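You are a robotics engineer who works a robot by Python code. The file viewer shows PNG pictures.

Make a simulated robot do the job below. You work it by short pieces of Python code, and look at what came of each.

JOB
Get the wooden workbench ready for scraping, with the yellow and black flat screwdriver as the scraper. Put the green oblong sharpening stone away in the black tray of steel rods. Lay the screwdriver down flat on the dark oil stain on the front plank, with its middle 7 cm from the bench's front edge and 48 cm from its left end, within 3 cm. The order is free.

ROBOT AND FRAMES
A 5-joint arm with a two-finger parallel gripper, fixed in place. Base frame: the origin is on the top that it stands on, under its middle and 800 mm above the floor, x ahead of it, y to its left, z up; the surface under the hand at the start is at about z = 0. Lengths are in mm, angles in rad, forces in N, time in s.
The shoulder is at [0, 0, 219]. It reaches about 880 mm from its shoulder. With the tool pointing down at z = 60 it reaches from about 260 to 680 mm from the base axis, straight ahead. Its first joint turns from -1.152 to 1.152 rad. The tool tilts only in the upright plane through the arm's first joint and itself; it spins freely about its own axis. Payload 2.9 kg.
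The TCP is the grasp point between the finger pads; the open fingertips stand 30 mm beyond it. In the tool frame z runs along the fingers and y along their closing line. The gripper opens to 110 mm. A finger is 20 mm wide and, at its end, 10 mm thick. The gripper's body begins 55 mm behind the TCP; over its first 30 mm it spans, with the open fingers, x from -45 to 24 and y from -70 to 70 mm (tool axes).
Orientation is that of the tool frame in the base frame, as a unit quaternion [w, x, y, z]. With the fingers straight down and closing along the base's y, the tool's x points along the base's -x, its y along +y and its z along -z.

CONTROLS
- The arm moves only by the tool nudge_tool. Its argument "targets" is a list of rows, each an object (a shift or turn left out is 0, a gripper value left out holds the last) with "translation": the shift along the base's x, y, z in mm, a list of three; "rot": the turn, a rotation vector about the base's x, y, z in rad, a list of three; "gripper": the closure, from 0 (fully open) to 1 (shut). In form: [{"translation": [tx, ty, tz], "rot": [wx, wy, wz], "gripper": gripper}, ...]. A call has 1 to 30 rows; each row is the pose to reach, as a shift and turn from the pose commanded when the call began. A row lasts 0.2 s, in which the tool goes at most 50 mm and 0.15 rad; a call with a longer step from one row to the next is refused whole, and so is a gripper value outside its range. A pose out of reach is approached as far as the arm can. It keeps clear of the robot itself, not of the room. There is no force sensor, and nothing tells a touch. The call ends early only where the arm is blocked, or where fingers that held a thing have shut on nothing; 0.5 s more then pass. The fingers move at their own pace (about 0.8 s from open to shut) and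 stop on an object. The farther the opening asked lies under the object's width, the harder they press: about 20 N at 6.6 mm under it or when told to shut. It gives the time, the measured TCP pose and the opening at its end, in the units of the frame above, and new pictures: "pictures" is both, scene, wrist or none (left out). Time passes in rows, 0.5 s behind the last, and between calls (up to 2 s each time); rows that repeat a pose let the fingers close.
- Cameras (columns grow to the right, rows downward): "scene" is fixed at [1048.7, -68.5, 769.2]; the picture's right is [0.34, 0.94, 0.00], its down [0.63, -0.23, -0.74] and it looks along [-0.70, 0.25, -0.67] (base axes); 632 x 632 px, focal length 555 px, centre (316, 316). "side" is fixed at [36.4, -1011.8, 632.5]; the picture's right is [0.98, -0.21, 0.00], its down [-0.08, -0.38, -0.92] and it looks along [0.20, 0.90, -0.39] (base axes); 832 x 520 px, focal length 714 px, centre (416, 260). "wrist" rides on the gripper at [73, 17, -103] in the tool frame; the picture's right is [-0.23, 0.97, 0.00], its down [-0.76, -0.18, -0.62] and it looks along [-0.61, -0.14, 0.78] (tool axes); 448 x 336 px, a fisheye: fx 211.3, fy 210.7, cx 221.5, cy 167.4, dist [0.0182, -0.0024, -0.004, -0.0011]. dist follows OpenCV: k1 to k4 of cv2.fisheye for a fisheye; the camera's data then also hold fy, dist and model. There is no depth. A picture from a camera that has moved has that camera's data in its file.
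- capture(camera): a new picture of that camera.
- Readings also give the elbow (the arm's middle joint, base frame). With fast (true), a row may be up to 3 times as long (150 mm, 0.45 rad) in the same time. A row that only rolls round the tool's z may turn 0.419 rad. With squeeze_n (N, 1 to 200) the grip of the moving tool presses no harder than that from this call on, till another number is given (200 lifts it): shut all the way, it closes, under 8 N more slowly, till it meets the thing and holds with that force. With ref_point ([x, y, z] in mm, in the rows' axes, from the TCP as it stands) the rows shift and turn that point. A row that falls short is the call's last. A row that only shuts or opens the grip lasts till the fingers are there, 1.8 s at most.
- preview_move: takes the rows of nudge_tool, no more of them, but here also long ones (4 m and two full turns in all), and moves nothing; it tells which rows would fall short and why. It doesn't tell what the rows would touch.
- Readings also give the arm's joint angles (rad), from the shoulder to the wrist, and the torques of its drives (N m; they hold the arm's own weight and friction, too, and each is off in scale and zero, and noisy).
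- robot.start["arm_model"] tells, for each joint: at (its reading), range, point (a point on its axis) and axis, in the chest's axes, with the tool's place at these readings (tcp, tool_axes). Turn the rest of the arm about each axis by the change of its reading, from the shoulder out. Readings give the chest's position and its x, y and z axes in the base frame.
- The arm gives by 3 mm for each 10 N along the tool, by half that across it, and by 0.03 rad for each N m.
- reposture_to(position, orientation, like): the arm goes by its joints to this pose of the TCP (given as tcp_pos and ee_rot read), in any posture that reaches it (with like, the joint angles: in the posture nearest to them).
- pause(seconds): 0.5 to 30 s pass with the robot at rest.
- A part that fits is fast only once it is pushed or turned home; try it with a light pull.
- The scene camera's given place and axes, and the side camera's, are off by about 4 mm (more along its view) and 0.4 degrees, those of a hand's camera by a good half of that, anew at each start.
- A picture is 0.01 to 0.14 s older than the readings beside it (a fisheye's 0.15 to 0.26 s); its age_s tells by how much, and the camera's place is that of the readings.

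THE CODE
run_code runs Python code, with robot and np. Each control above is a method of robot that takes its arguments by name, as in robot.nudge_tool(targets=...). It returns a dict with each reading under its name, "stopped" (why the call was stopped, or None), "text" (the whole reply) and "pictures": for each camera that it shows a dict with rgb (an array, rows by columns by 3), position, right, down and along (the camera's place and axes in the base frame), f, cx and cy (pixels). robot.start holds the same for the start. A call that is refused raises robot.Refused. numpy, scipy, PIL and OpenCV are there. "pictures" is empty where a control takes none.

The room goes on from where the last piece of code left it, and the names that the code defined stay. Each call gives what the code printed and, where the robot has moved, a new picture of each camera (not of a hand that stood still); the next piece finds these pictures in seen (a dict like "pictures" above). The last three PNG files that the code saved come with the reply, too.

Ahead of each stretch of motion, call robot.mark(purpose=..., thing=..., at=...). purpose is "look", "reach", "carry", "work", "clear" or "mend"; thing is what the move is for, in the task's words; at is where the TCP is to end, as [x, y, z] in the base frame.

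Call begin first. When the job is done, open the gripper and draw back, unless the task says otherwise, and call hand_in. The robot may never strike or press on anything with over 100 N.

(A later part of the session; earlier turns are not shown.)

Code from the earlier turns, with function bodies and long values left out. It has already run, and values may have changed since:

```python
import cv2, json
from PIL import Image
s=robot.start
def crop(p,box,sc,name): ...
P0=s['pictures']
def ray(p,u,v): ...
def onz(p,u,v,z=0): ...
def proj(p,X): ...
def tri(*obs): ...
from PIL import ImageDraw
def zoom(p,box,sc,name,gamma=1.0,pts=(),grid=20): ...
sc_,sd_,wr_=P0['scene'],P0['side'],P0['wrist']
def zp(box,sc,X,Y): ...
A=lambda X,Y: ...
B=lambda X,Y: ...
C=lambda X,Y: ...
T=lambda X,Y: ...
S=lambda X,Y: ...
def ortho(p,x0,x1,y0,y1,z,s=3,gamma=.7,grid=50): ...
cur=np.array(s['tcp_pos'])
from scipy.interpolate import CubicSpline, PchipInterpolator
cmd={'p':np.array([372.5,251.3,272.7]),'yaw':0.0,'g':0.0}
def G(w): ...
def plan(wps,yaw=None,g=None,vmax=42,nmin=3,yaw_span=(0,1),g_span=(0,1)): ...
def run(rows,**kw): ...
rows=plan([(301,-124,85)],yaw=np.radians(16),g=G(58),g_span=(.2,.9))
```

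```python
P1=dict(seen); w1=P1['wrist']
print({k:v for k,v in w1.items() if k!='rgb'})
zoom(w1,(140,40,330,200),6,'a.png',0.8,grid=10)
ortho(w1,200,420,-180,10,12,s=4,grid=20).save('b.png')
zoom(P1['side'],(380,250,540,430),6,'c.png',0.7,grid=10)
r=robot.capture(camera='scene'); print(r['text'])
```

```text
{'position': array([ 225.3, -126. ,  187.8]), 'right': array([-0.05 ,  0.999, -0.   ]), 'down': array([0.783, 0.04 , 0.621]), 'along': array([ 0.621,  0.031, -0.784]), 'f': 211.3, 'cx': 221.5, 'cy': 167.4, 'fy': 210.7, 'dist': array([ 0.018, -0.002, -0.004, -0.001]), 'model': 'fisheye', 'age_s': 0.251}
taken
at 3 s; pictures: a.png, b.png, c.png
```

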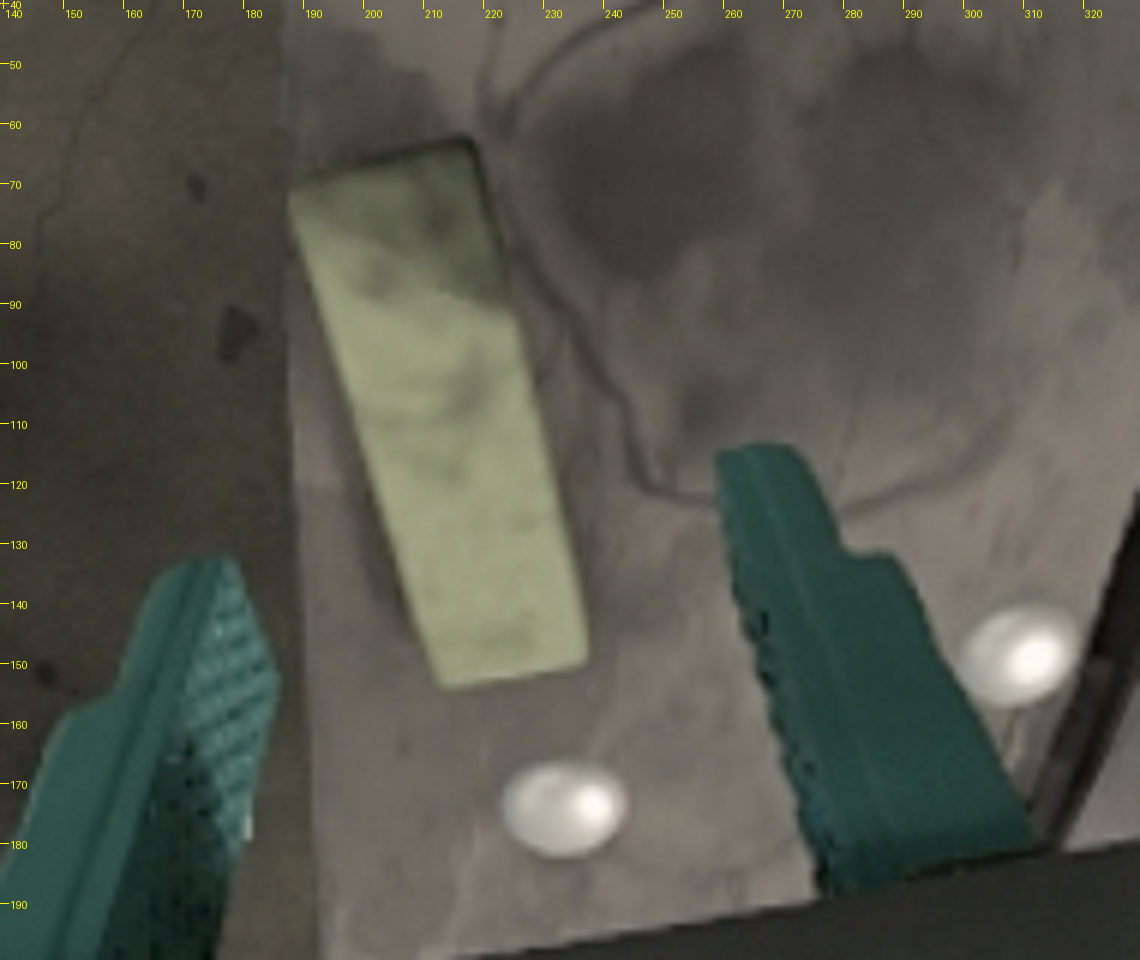

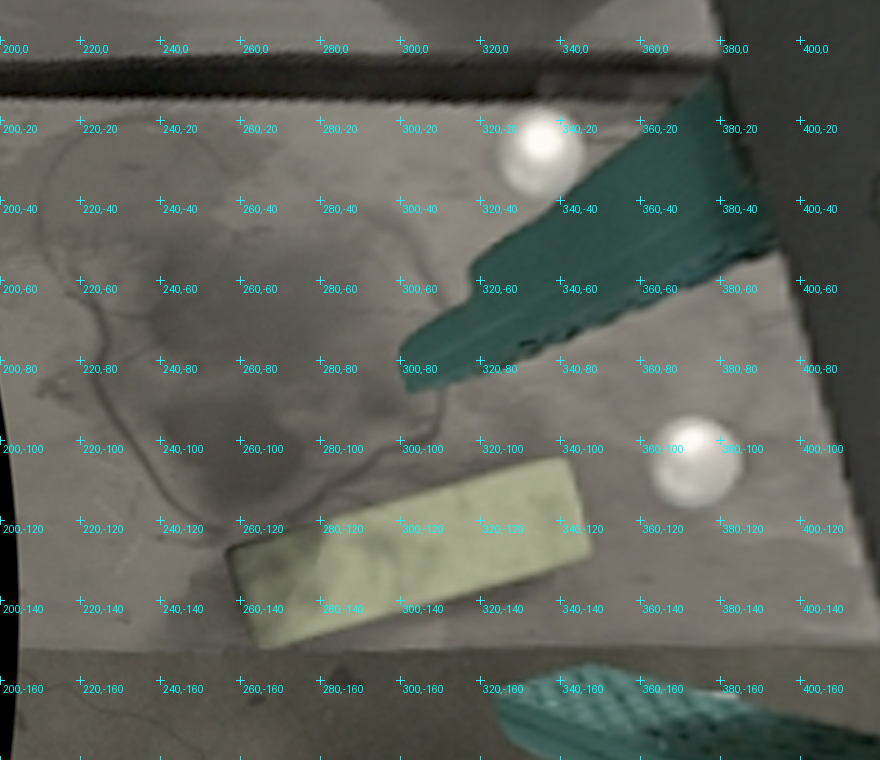

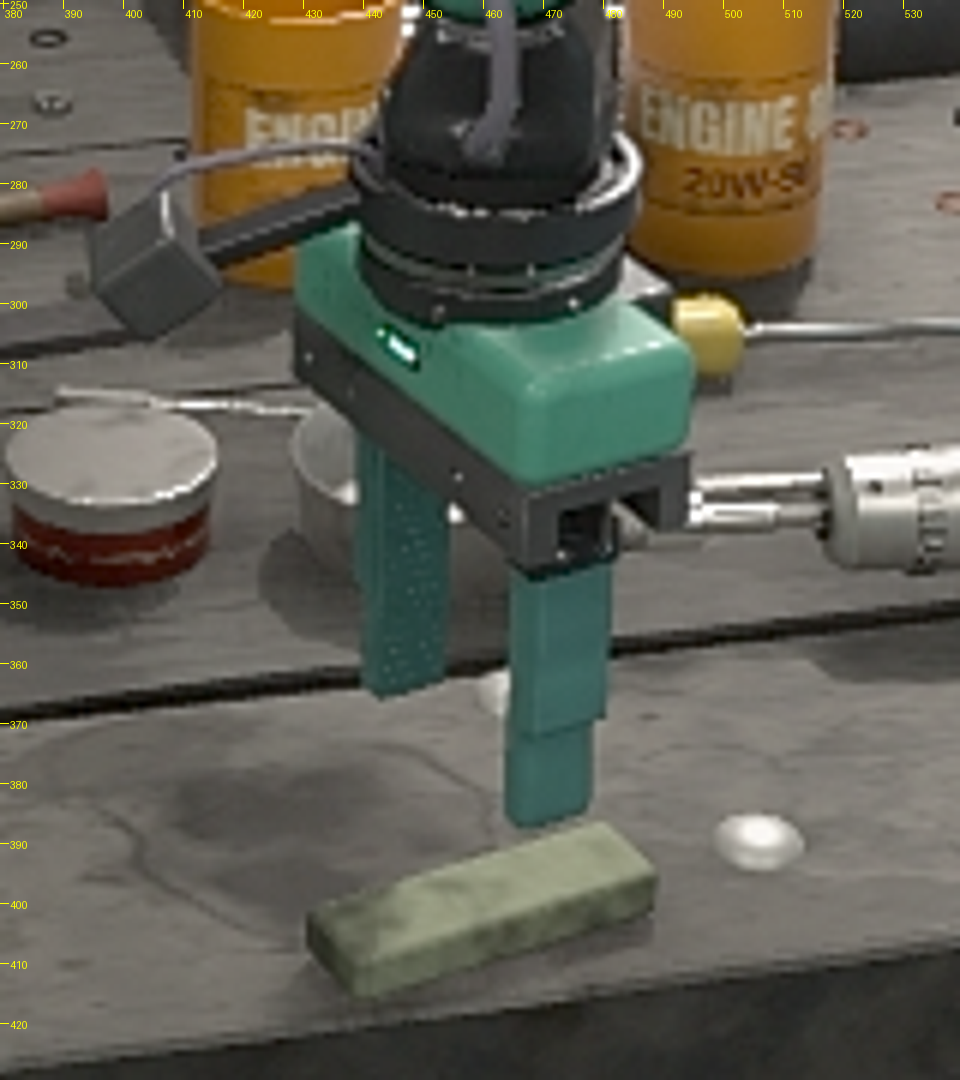

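```python
def toolR(yaw):
    c,s_=np.cos(yaw),np.sin(yaw); return np.array([[-c,-s_,0],[-s_,c,0],[0,0,-1.]]).T
R=toolR(cmd['yaw']); tcp=w1['position']-R@np.array([73.2,16.5,-103]); print(tcp)
tips=[tcp+R@np.array([x,y,30]) for x in(10,-10) for y in(-39,-29,29,39)]
zoom(w1,(140,90,330,200),6,'a.png',0.8,pts=tips,grid=10)
zoom(P1['side'],(420,330,500,420),10,'b.png',0.7,pts=tips,grid=10)
zoom(P1['scene'],(90,310,190,410),10,'c.png',0.7,pts=tips,grid=10)
W=lambda X,Y:(w1,)+zp((140,40),6,X,Y)
print('bolt',tri(W(564,808),A(275,520),B(782,601)),tri(W(564,808),A(275,520)),tri(W(564,808),B(782,601)),tri(W(564,808),C(226,370)))
print('stone',tri(W(286,192),A(126,335),B(447,697)),tri(W(472,140),A(180,313),B(406,657)),tri(W(590,662),A(258,431),B(652,584)),tri(W(440,691),A(204,457),B(698,623)))
print('stain corner',tri(W(645,490),(sc_,)+zp((120,345),12,565,414)))
```

```text
[ 300.212 -121.684   84.8  ]
bolt (array([ 383.5, -103.9,    0.1]), [0.3, 2.7, 2.9]) (array([ 384.9, -104.6,   -1.7]), [0.7, 0.7]) (array([ 380.9, -104.4,    3.2]), [0.1, 0.1]) (array([ 390. , -103.3,   -7.4]), [0.3, 0.3])
stone (array([ 263. , -151.9,   14.6]), [1.1, 3.0, 3.6]) (array([ 255.8, -127. ,   13.2]), [0.6, 2.7, 3.1]) (array([ 340.7, -103.3,   12.2]), [0.7, 2.6, 3.1]) (array([ 347.9, -127.9,   12.5]), [0.7, 2.8, 3.2])
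stain corner (array([314.5, -97. ,   0.5]), [0.5, 0.5])
at 3 s; pictures: a.png, b.png, c.png
```

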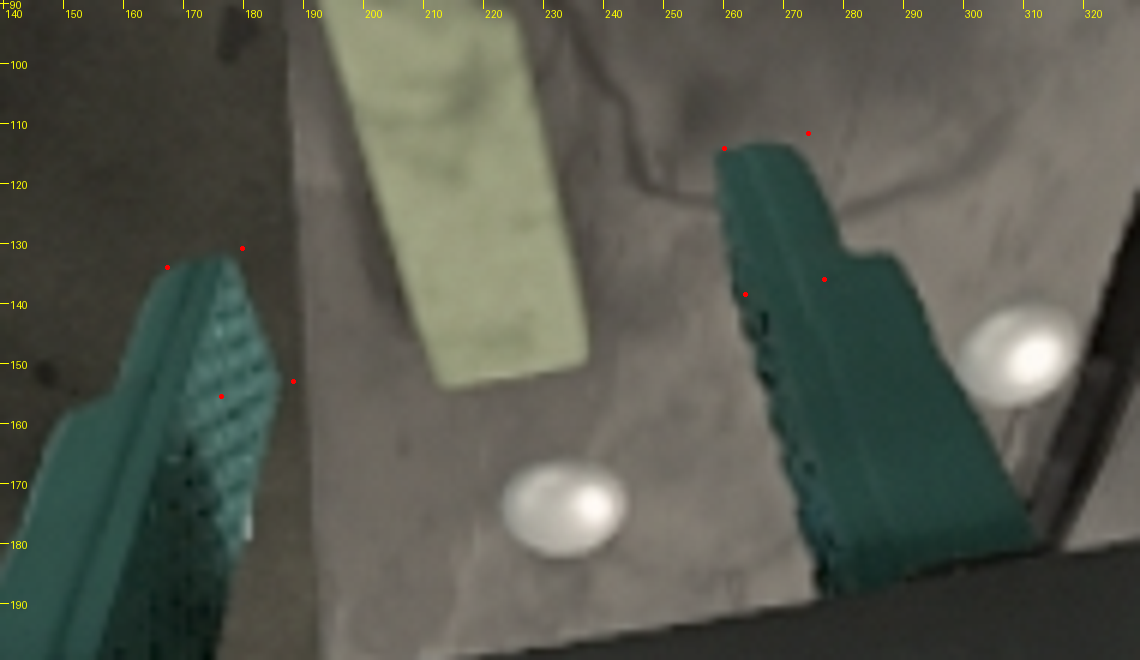

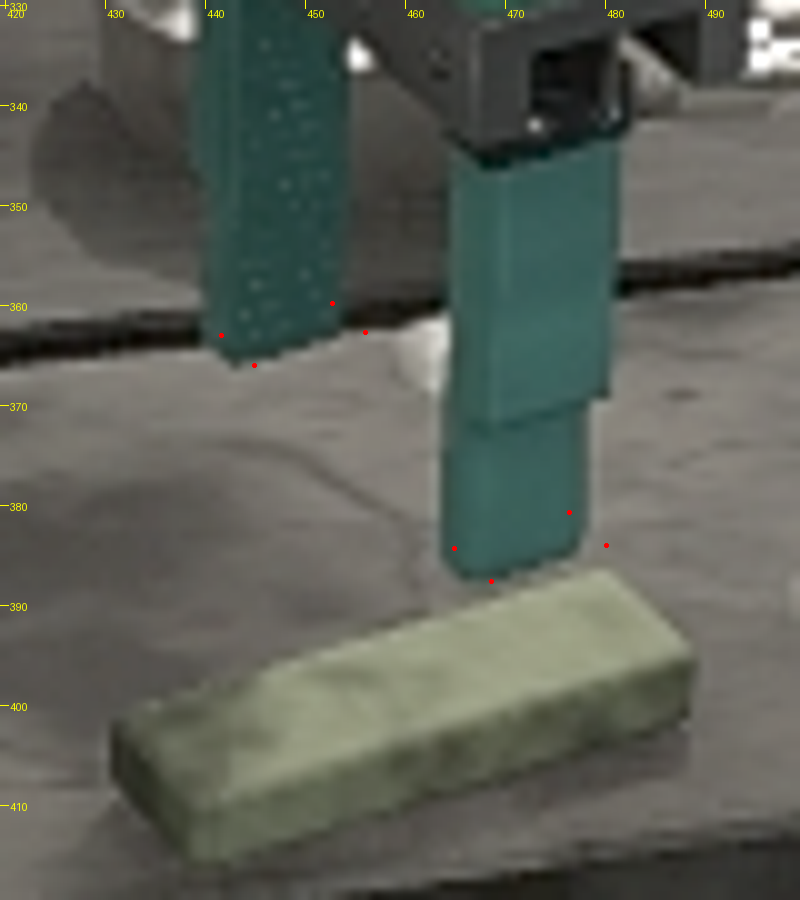

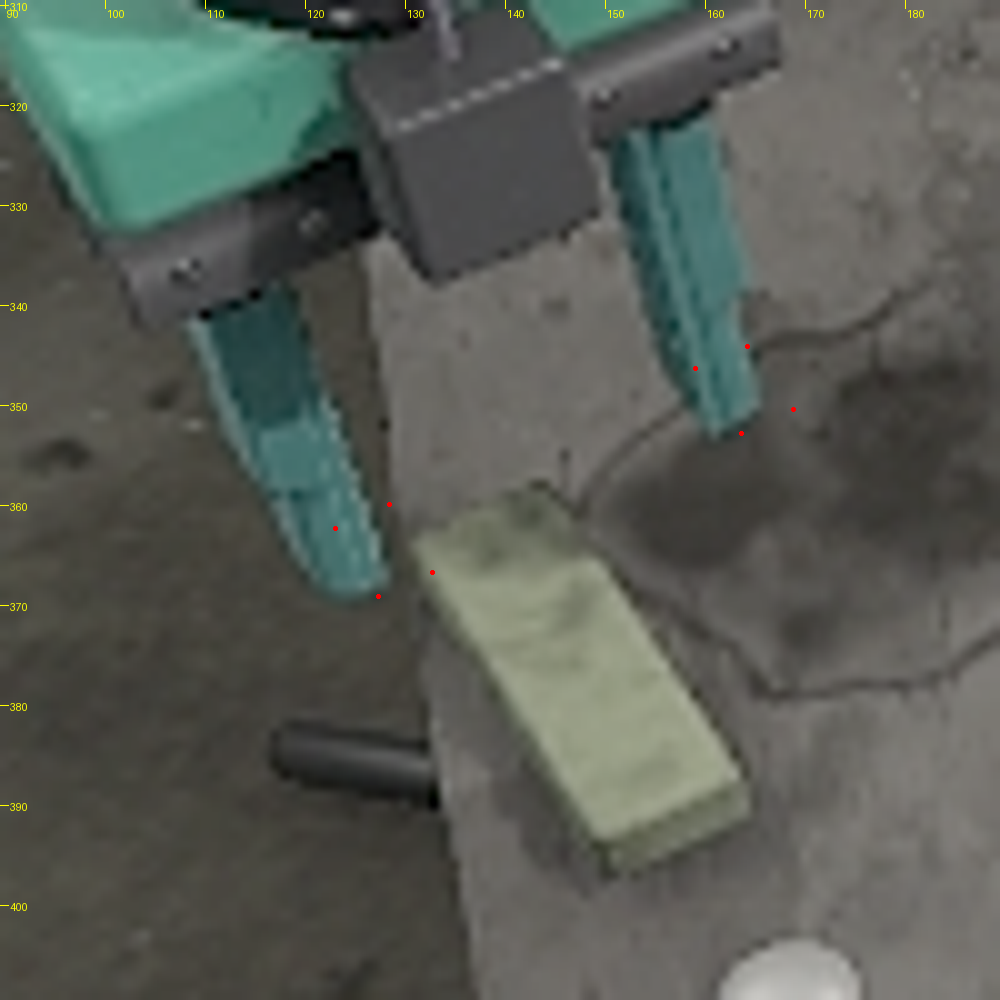

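```python
rows=plan([(302.5,-127,32.5)],g=G(50),vmax=20)
r=run(rows)
r=run([{'gripper':1.0}],pictures='both')
Pg=r['pictures']; zoom(Pg['wrist'],(130,60,330,220),5,'a.png',0.8,grid=10)
if r['stopped'] is None and 21<r['opening']<29:
    robot.mark(purpose='carry',thing='green oblong sharpening stone to the black tray',at=[450,458,50])
    rows=plan([(304,-122,85),(335,20,172),(400,270,185),(444,435,145),(449,458,100)],yaw=np.radians(94),yaw_span=(.06,.9),vmax=46)
    pv=robot.preview_move(targets=rows)['text']; print(len(rows),pv)
    if 'every row' in pv: r=run(rows)
```

```text
time_s: 4.4
tcp_pos: [304.1, -124.7, 33.4]
ee_rot: [-0.001, -0.139, 0.99, 0.001]
opening: 51.3
joint angles: [0.393, 0.372, 0.0, 2.307, 0.0, 0.463, -0.672]
joint torques: [-0.23, -7.45, 0.54, -2.89, -0.04, -0.06, 0.0]
elbow: [138.1, -59.8, 525.8]
joints allow a turn about the tool's z of: [3.665, -2.269]
chest position: [0.2, -0.4, 219.6]
chest axes: [[1.0, 0.0, 0.0], [0.0, 1.0, 0.0], [0.0, 0.0, 1.0]]
stopped None cmd {'p': array([ 302.5, -127. ,   32.5]), 'yaw': 0.2792526803190927, 'g': 0.5454545454545454}
time_s: 5.1
tcp_pos: [303.9, -124.6, 33.3]
ee_rot: [-0.001, -0.139, 0.99, 0.001]
opening: 27.3
joint angles: [0.393, 0.372, 0.0, 2.309, 0.0, 0.463, -0.672]
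joint torques: [0.37, -8.07, 0.21, -3.21, -0.01, 0.1, 0.03]
elbow: [138.1, -59.8, 525.8]
joints allow a turn about the tool's z of: [3.665, -2.269]
chest position: [0.2, -0.4, 219.6]
chest axes: [[1.0, 0.0, 0.0], [0.0, 1.0, 0.0], [0.0, 0.0, 1.0]]
stopped None cmd {'p': array([ 302.5, -127. ,   32.5]), 'yaw': 0.2792526803190927, 'g': 1.0}
20 every row is in reach
time_s: 9.5
tcp_pos: [448.5, 458.0, 98.3]
ee_rot: [0.002, 0.732, -0.681, 0.0]
opening: 27.3
joint angles: [-0.796, 1.033, 0.0, 0.824, 0.0, 1.285, -0.845]
joint torques: [-0.18, -16.32, 0.05, -5.7, 0.0, -0.09, 0.03]
elbow: [215.2, 220.2, 366.0]
joints allow a turn about the tool's z of: [3.84, -2.094]
chest position: [0.2, -0.4, 219.6]
chest axes: [[1.0, 0.0, 0.0], [0.0, 1.0, 0.0], [0.0, 0.0, 1.0]]
stopped None cmd {'p': array([449., 458., 100.]), 'yaw': 1.6406094968746698, 'g': 1.0}
at 10 s; pictures: scene, wrist, side, a.png
```

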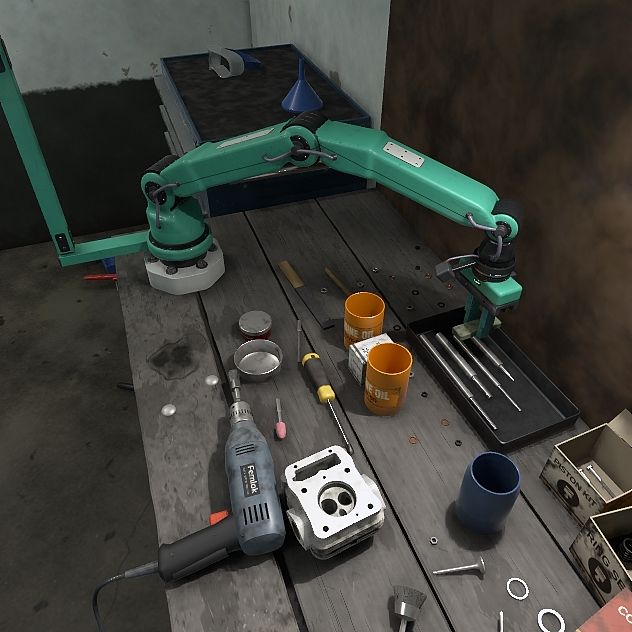

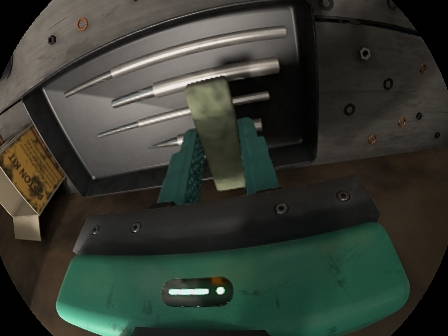

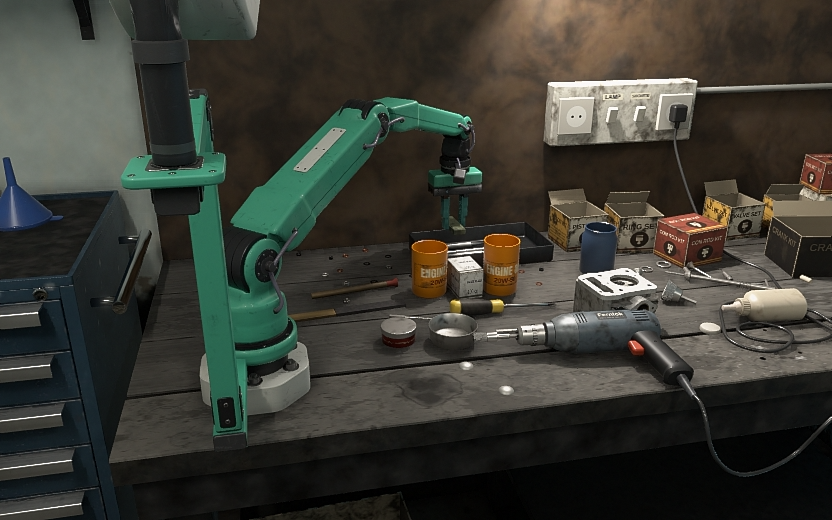

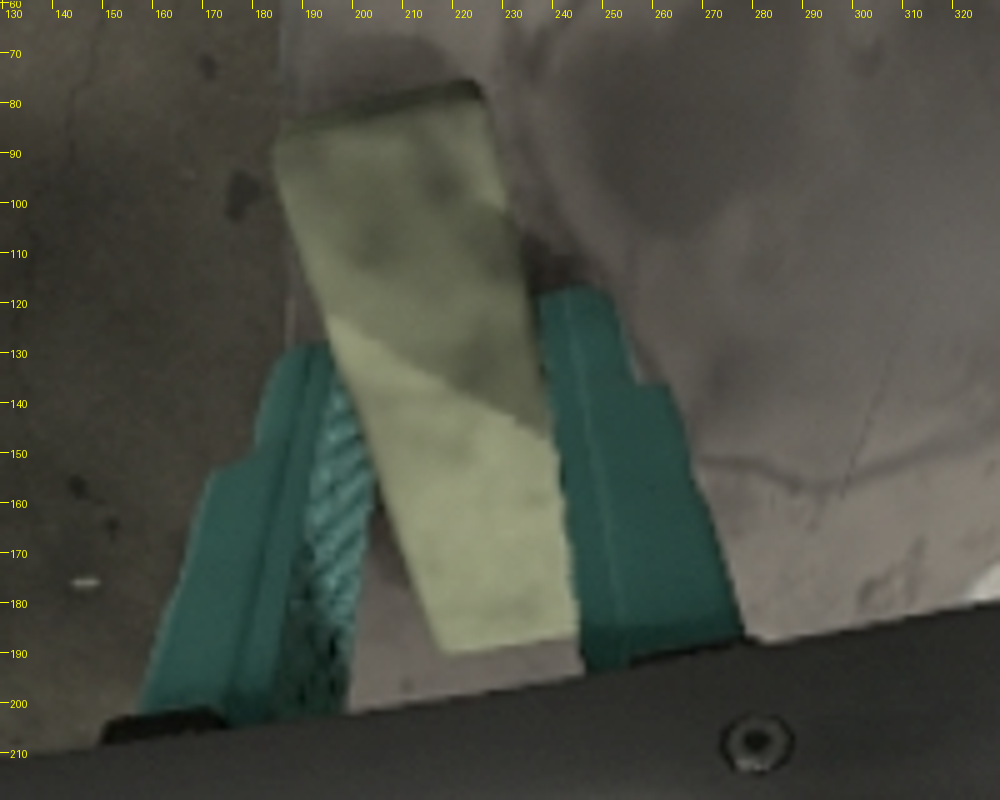

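```python
P2=dict(seen); w2=P2['wrist']
print({k:v for k,v in w2.items() if k!='rgb'})
zoom(w2,(30,0,330,200),4,'a.png',0.7,grid=20)
ortho(w2,340,680,350,560,10,s=3.5,grid=20).save('b.png')
zoom(P2['scene'],(400,290,540,420),8,'c.png',0.7,grid=10)
```

```text
{'position': array([436.5, 383.1, 201.3]), 'right': array([-0.987,  0.159,  0.001]), 'down': array([0.124, 0.773, 0.623]), 'along': array([ 0.098,  0.615, -0.783]), 'f': 211.3, 'cx': 221.5, 'cy': 167.4, 'fy': 210.7, 'dist': array([ 0.018, -0.002, -0.004, -0.001]), 'model': 'fisheye', 'age_s': 0.243}
at 10 s; pictures: a.png, b.png, c.png
```

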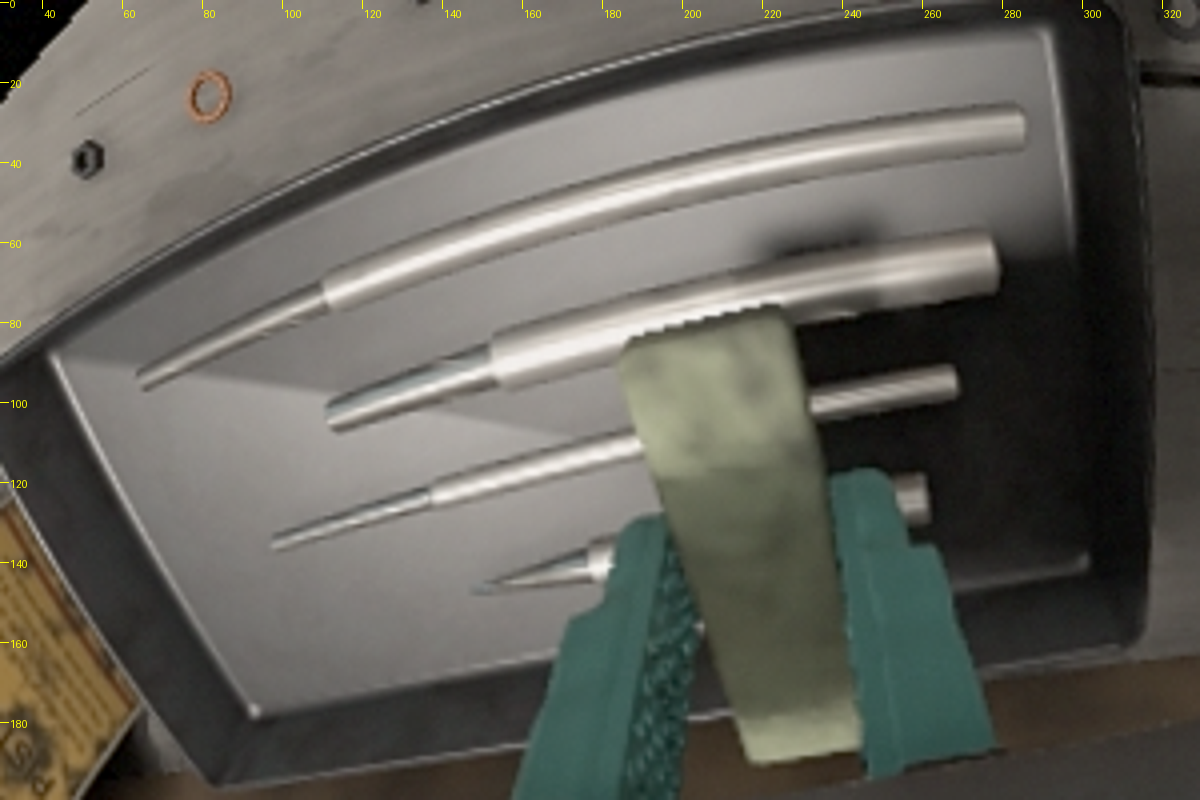

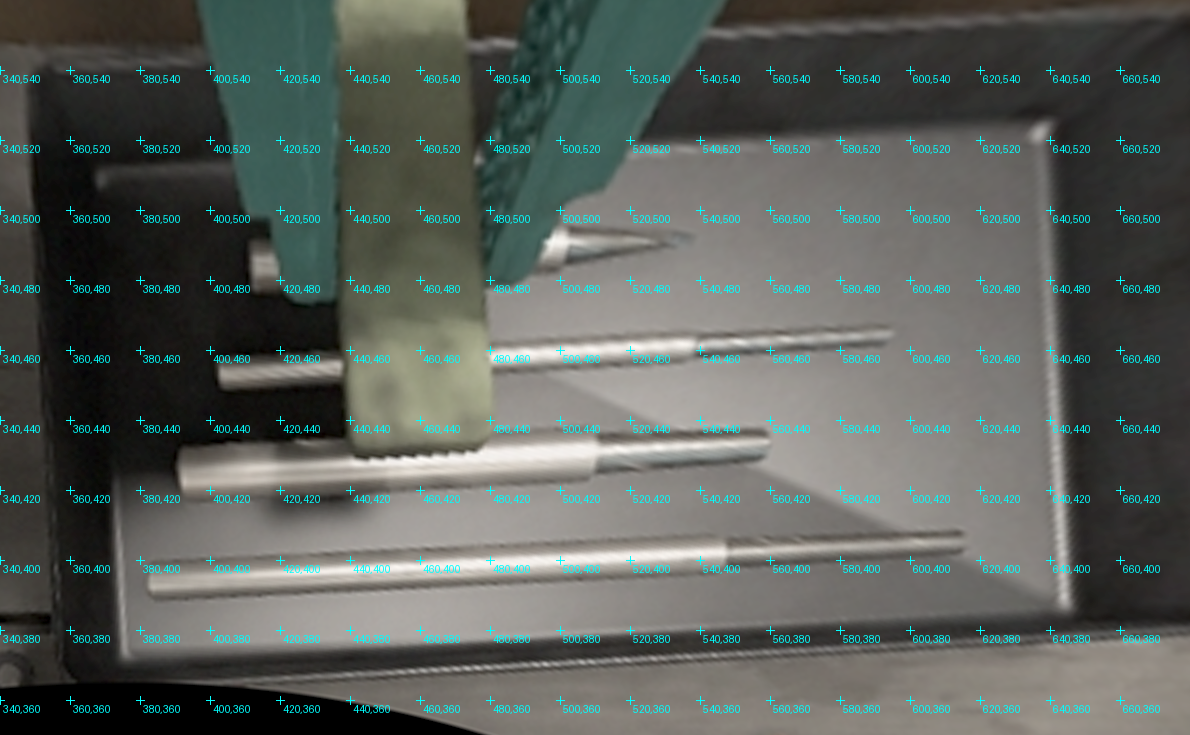

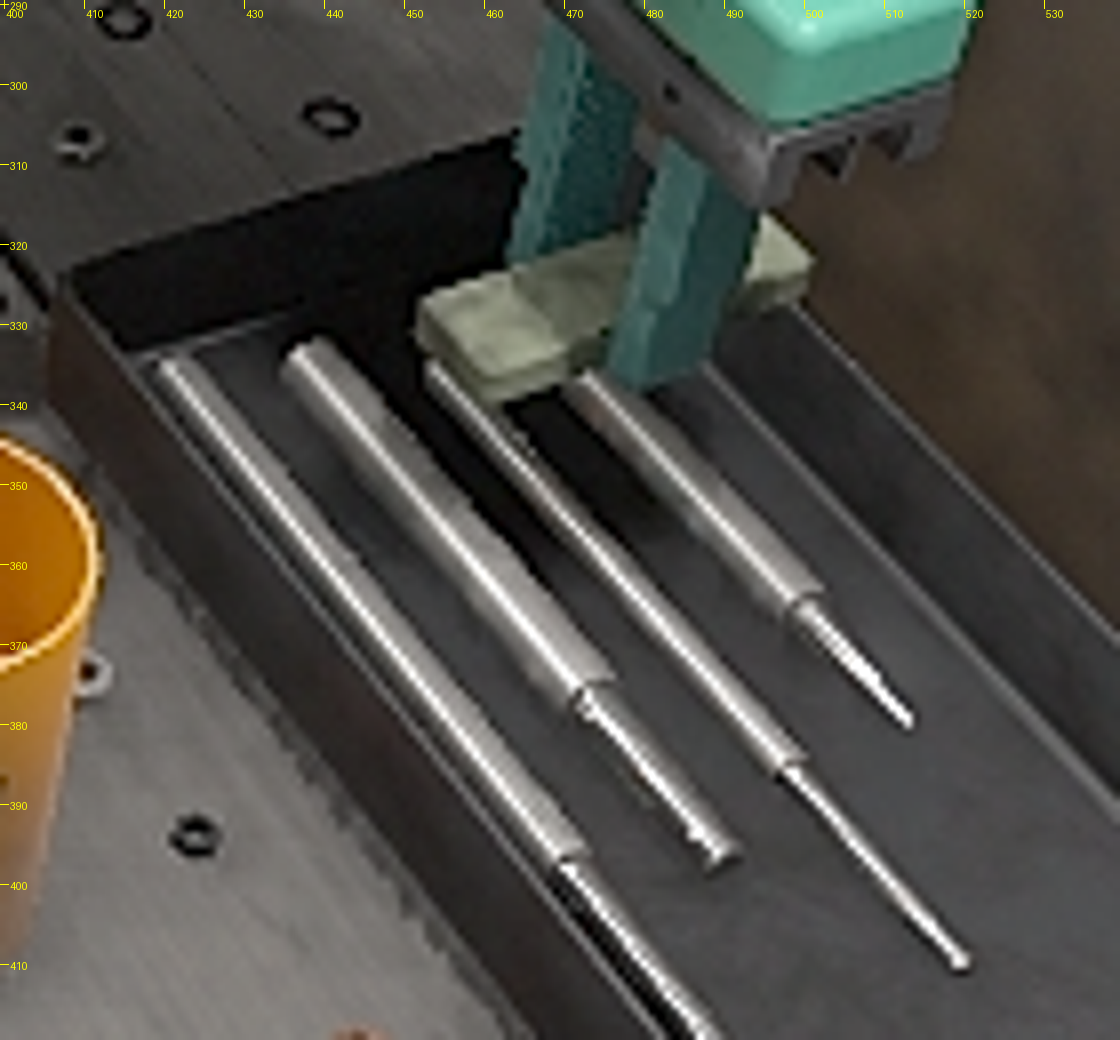

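```python
W2=lambda X,Y:(w2,)+zp((30,0),4,X,Y)
T2=lambda X,Y:(sc_,)+zp((400,290),8,X,Y)
print('r1 tip',tri(W2(140,381),T(528,694)),'r2 tip',tri(W2(331,419),T2(724,856)),'r3 tip',tri(W2(273,544),T2(962,964)),'r4 tip',tri(W2(470,592),T2(912,726)))
print('r2 shoulder',tri(W2(495,362),T2(586,694)),'r4 sh',tri(W2(590,562),T2(802,605)))
print('ends',tri(W2(1025,127),T2(172,362),C(905,180)),tri(W2(997,261),T2(303,352),C(956,192)),tri(W2(957,381),T(325,229),C(1000,202)),tri(W2(926,498),T(407,217),C(1044,214)))
print('ends w-w',tri(W2(1025,127),C(905,180)),tri(W2(997,261),C(956,192)),tri(W2(957,381),C(1000,202)),tri(W2(926,498),C(1044,214)))
print('washers',tri(W2(88,159),T(341,765)),tri(W2(210,97),T(275,661)), tri(W2(88,159),C(843,498)),tri(W2(210,97),C(842,450)))
print('nuts',tri((w2,365.3,53.5),T(100,88)),tri((w2,349.5,109.5),T(256,73)),tri((w2,365.3,53.5),C(918,28)),tri((w2,349.5,109.5),C(1020,43)))
print('floor corner',tri(W2(1085,562),T(405,141)))
def dia(a,b,z):
    o,d1=ray(*a);o,d2=ray(*b); m=d1+d2; m/=np.linalg.norm(m); L=(z-o[2])/m[2]; return (o+m*L).round(1), round(L*np.linalg.norm(d1-d2),1)
print(dia(W2(980,233),W2(987,293),11),dia(W2(918,472),W2(924,524),11),dia(W2(945,366),W2(950,398),9),dia(W2(1010,105),W2(1013,147),9))
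```

```text
r1 tip (array([617.4, 405.2,   7. ]), [0.0, 0.0]) r2 tip (array([557.8, 432.9,  10.8]), [0.1, 0.1]) r3 tip (array([598. , 466.8,   5.8]), [0.9, 0.9]) r4 tip (array([539. , 493.4,   9.7]), [1.2, 1.2])
r2 shoulder (array([508.1, 428.5,  13.5]), [0.5, 0.5]) r4 sh (array([500.9, 488.6,  13. ]), [1.3, 1.3])
ends (array([380.8, 391.6,  12.3]), [3.3, 2.3, 1.6]) (array([390.6, 421.6,  15.9]), [2.6, 1.7, 1.2]) (array([401.1, 453. ,  10.5]), [1.3, 0.8, 1.0]) (array([410.5, 482.5,  15. ]), [2.3, 1.7, 1.5])
ends w-w (array([381.5, 393.4,   5.1]), [1.2, 1.2]) (array([391.3, 423.9,   9.7]), [1.0, 1.0]) (array([401.5, 454.9,   5.7]), [0.1, 0.1]) (array([411.4, 486.3,   6.7]), [0.5, 0.5])
washers (array([615.9, 337.2,  -2.8]), [0.6, 0.6]) (array([570.4, 338.9,  -3.9]), [1.1, 1.1]) (array([623.7, 336.1,  -9.7]), [0.9, 0.9]) (array([576.6, 338.2,  -9.6]), [1.4, 1.4])
nuts (array([289.3, 414.4,   2. ]), [2.9, 2.9]) (array([315.7, 471. ,  17.7]), [1.9, 1.9]) (array([291. , 415.1,  -0.6]), [0.8, 0.8]) (array([301.4, 483.8,  -6.2]), [0.4, 0.4])
floor corner (array([370.4, 506.2,  15.5]), [0.6, 0.6])
(array([394.3, 424.8,  11. ]), np.float64(13.9)) (array([413.3, 483.3,  11. ]), np.float64(13.3)) (array([404.4, 453.7,   9. ]), np.float64(7.8)) (array([385. , 393.9,   9. ]), np.float64(9.6))
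at 10 s; pictures: none, as the robot has not moved
```

```python
rows=plan([(450,458,51.0)],vmax=14)
r=run(rows)
```

```text
time_s: 11.0
tcp_pos: [450.8, 458.9, 50.5]
ee_rot: [0.002, 0.731, -0.682, 0.0]
opening: 27.3
joint angles: [-0.794, 1.096, 0.0, 0.848, 0.0, 1.201, -0.846]
joint torques: [0.0, -16.29, 0.58, -5.0, -0.08, -0.09, 0.02]
elbow: [221.1, 221.7, 347.3]
joints allow a turn about the tool's z of: [3.84, -2.094]
chest position: [0.2, -0.4, 219.6]
chest axes: [[1.0, 0.0, 0.0], [0.0, 1.0, 0.0], [0.0, 0.0, 1.0]]
stopped None cmd {'p': array([450., 458.,  51.]), 'yaw': 1.6406094968746698, 'g': 1.0}
at 11 s; pictures: scene, wrist, side
```

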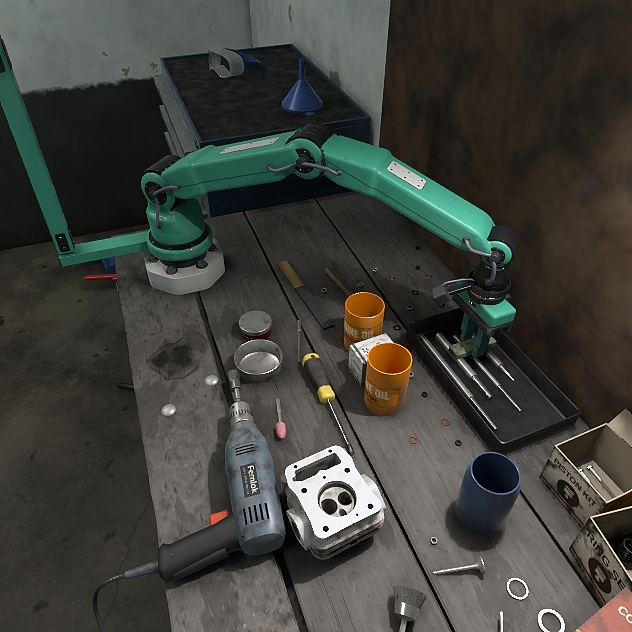

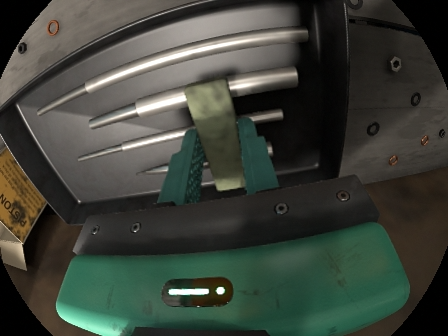

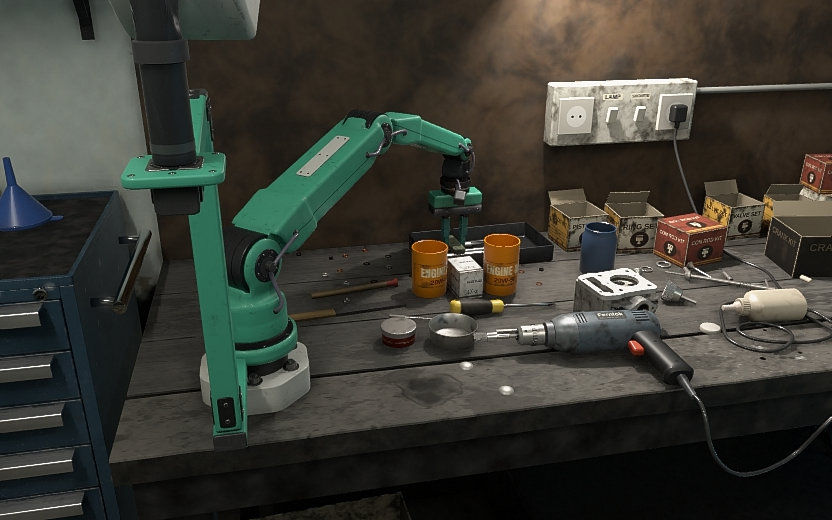

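```python
P3=dict(seen); w3=P3['wrist']
print(w3['position'])
zoom(w3,(60,10,330,200),5,'a.png',0.7,grid=20)
zoom(P3['scene'],(420,310,520,400),10,'b.png',0.7,grid=10)
zoom(P3['side'],(440,285,570,325),10,'c.png',0.7,grid=10)
```

```text
[438.  383.7 155.2]
at 11 s; pictures: a.png, b.png, c.png
```

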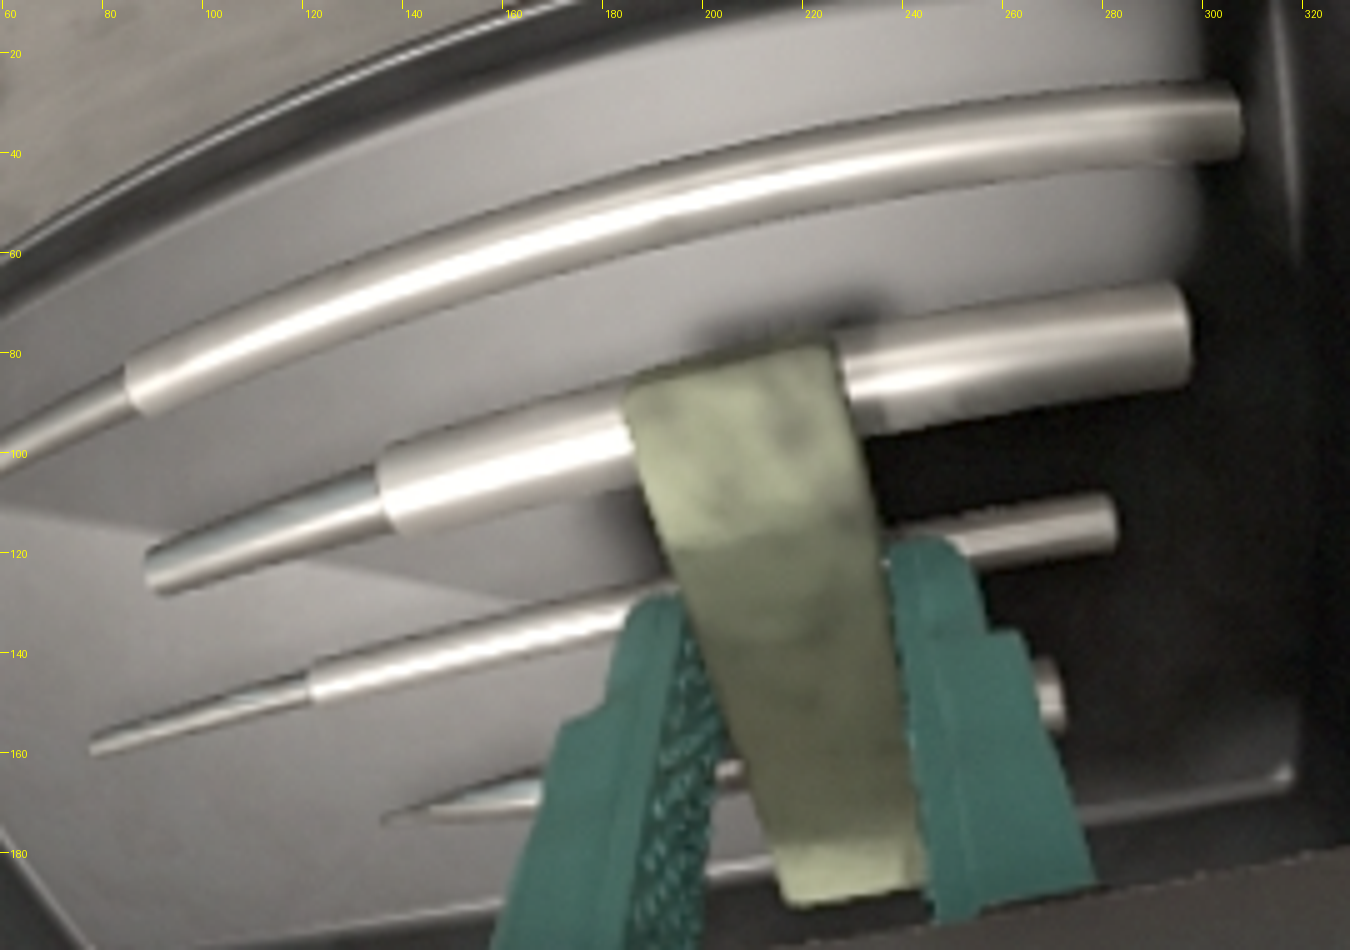

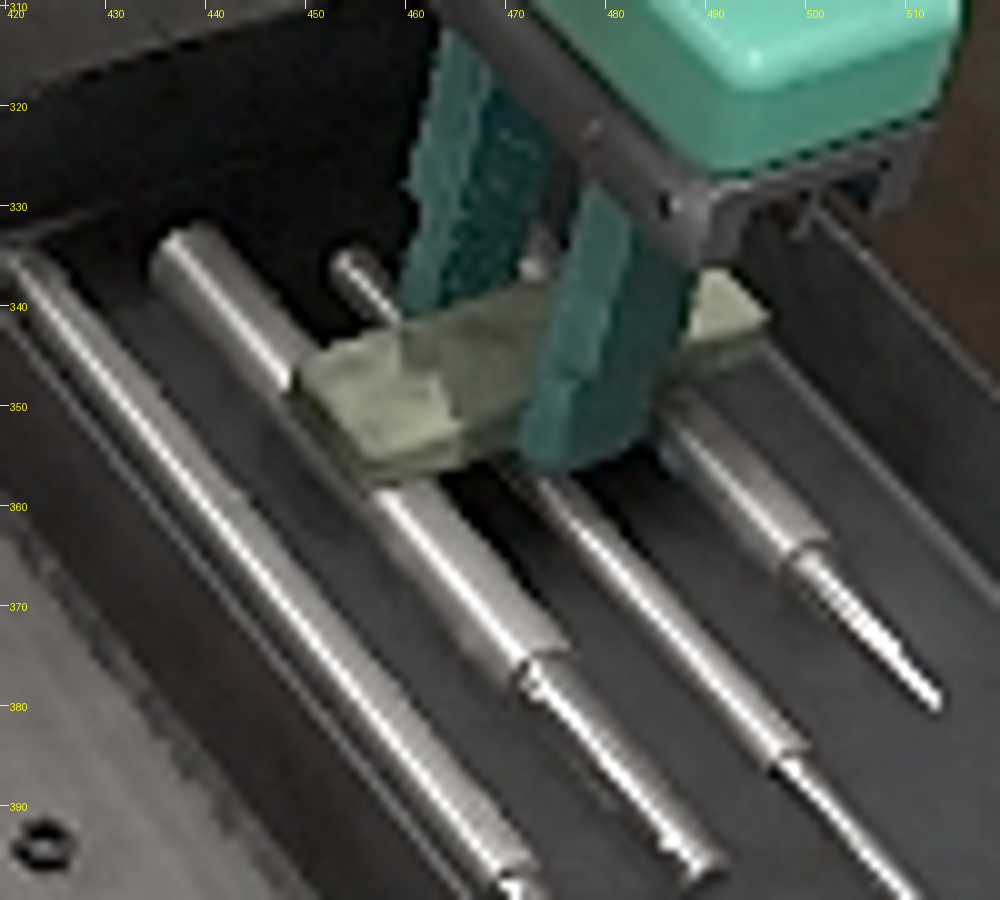

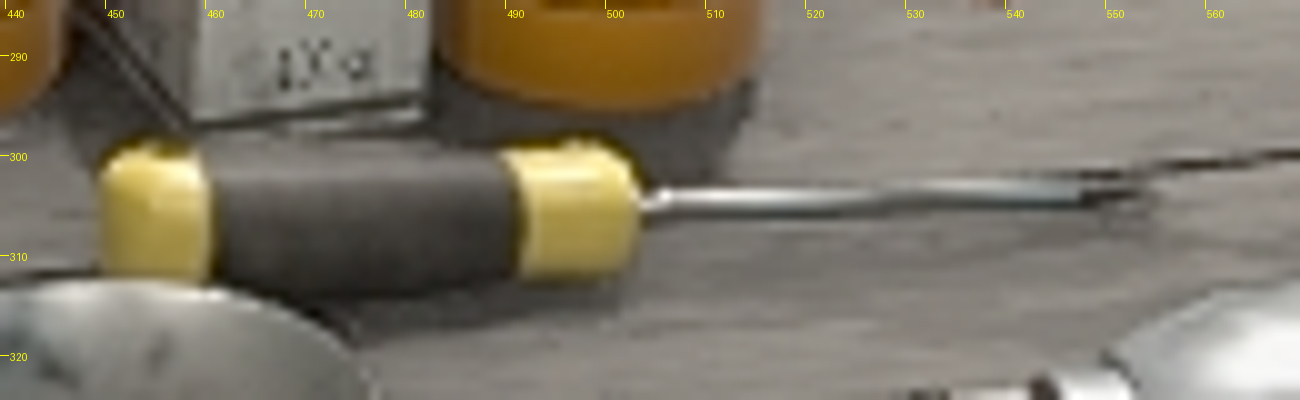

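```python
W3=lambda X,Y:(w3,)+zp((60,10),5,X,Y)
print(tri(W3(150,575),W2(331,419)),tri(W3(91,749),W2(273,544)),tri(W3(1188,332),W2(997,261)),tri(W3(1241,120),W2(1025,127)))
print(tri(W3(150,575),T2(724,856)),tri(W3(382,822),T2(912,726)),tri(W3(1188,332),C(956,192)))
# depth from the scale change of rod 2's length
for z in (4,7,10,13):
    print(z,np.linalg.norm(onz(*W3(150,575),z)-onz(*W3(1188,332),z)),np.linalg.norm(onz(*W2(331,419),z)-onz(*W2(997,261),z)))
print('stone near end',onz(*W3(622,390),32),onz(*W3(828,348),32),'far',onz(*W3(787,910),32))
print('rod2',onz(*W3(600,440),10),onz(*W3(900,380),10),'rod4',onz(*W3(1060,695),10),onz(*W3(382,822),10))
```

```text
(array([553.1, 430.6,  18.5]), [0.4, 0.4]) (array([588.6, 461.1,  16.6]), [0.2, 0.2]) (array([391.9, 423.6,  14.5]), [0.3, 0.3]) (array([385. , 393.5,  19.6]), [0.1, 0.1])
(array([558.6, 432.2,  12.1]), [0.2, 0.2]) (array([538.6, 494.2,   9.1]), [0.8, 0.8]) (array([391. , 423.2,  11.5]), [1.0, 1.0])
4 177.45998166055793 172.86545120449355
7 173.938950278404 170.23698514461782
10 170.41791889625011 167.60851908474208
13 166.89688751409616 164.98005302486644
stone near end [465.823 416.477  32.   ] [440.799 415.694  32.   ] far [461.15  505.034  32.   ]
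rod2 [475.75  429.128  10.   ] [432.073 427.535  10.   ] rod4 [411.636 484.536  10.   ] [537.684 492.578  10.   ]
at 11 s; pictures: none, as the robot has not moved
```

```python
robot.mark(purpose='clear',thing='green oblong sharpening stone',at=[450,458,51])
r=run([{'gripper':G(50)}])
robot.mark(purpose='reach',thing='yellow and black flat screwdriver',at=[426,164,33])
rows=plan([(449,455,105),(442,385,172),(430,235,178),(426,172,140),(426,164,100)],yaw=np.radians(-1),g=G(62),yaw_span=(.12,.88),g_span=(.15,.6),vmax=44)
pv=robot.preview_move(targets=rows)['text']; print(len(rows),pv)
if 'every row' in pv and r['opening']>44: r=run(rows)
```

```text
time_s: 11.5
tcp_pos: [450.8, 458.9, 50.5]
ee_rot: [0.002, 0.732, -0.681, 0.0]
opening: 50.4
joint angles: [-0.794, 1.094, 0.0, 0.848, 0.0, 1.201, -0.846]
joint torques: [-0.05, -15.88, 0.54, -5.64, 0.0, 0.0, 0.04]
elbow: [221.1, 221.7, 347.3]
joints allow a turn about the tool's z of: [3.84, -2.094]
chest position: [0.2, -0.4, 219.6]
chest axes: [[1.0, 0.0, 0.0], [0.0, 1.0, 0.0], [0.0, 0.0, 1.0]]
stopped None cmd {'p': array([450., 458.,  51.]), 'yaw': 1.6406094968746698, 'g': 0.5454545454545454}
20 every row is in reach
time_s: 16.1
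tcp_pos: [425.5, 164.3, 99.2]
ee_rot: [0.002, 0.009, 1.0, 0.001]
opening: 62.3
joint angles: [-0.368, 0.483, 0.0, 1.82, 0.0, 0.836, 0.387]
joint torques: [0.39, -10.35, 0.41, -4.81, -0.03, -0.12, -0.05]
elbow: [170.9, 64.4, 509.8]
joints allow a turn about the tool's z of: [2.618, -3.316]
chest position: [0.2, -0.4, 219.6]
chest axes: [[1.0, 0.0, 0.0], [0.0, 1.0, 0.0], [0.0, 0.0, 1.0]]
stopped None cmd {'p': array([426., 164., 100.]), 'yaw': -0.01745329251994332, 'g': 0.4363636363636364}
at 16 s; pictures: scene, wrist, side
```

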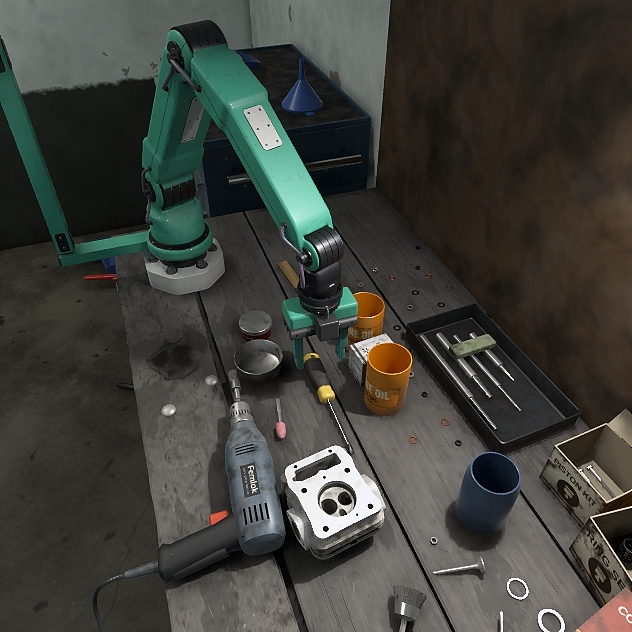

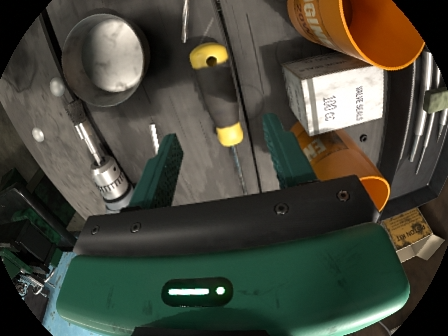

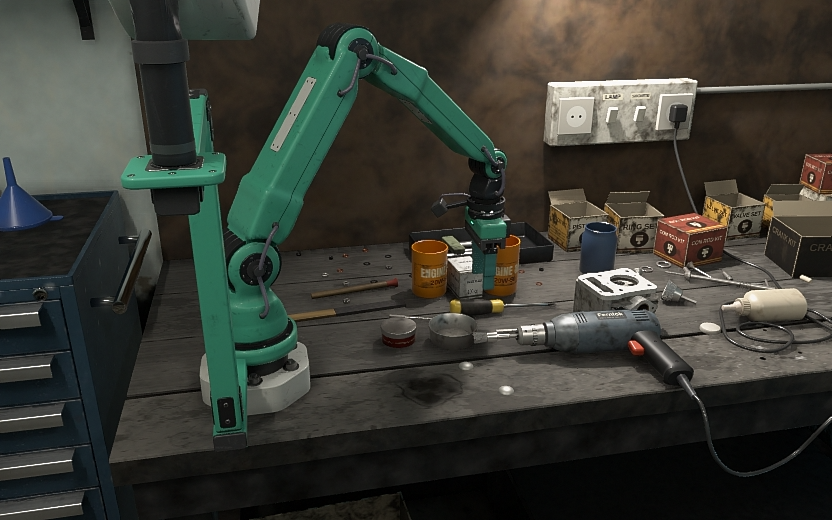

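```python
P4=dict(seen); w4=P4['wrist']; print(w4['position'])
zoom(w4,(140,10,420,220),4,'a.png',0.7,grid=20)
ortho(w4,330,600,100,240,14,s=4.5,grid=20).save('b.png')
ortho(P4['scene'],280,560,180,340,108,s=4,grid=20).save('c.png')
print(onz(w4,389,195,108),onz(w4,370,177,108))
```

```text
[353.7 182.5 203.3]
[492.232 294.331 108.   ] [462.971 265.54  108.   ]
at 16 s; pictures: a.png, b.png, c.png
```

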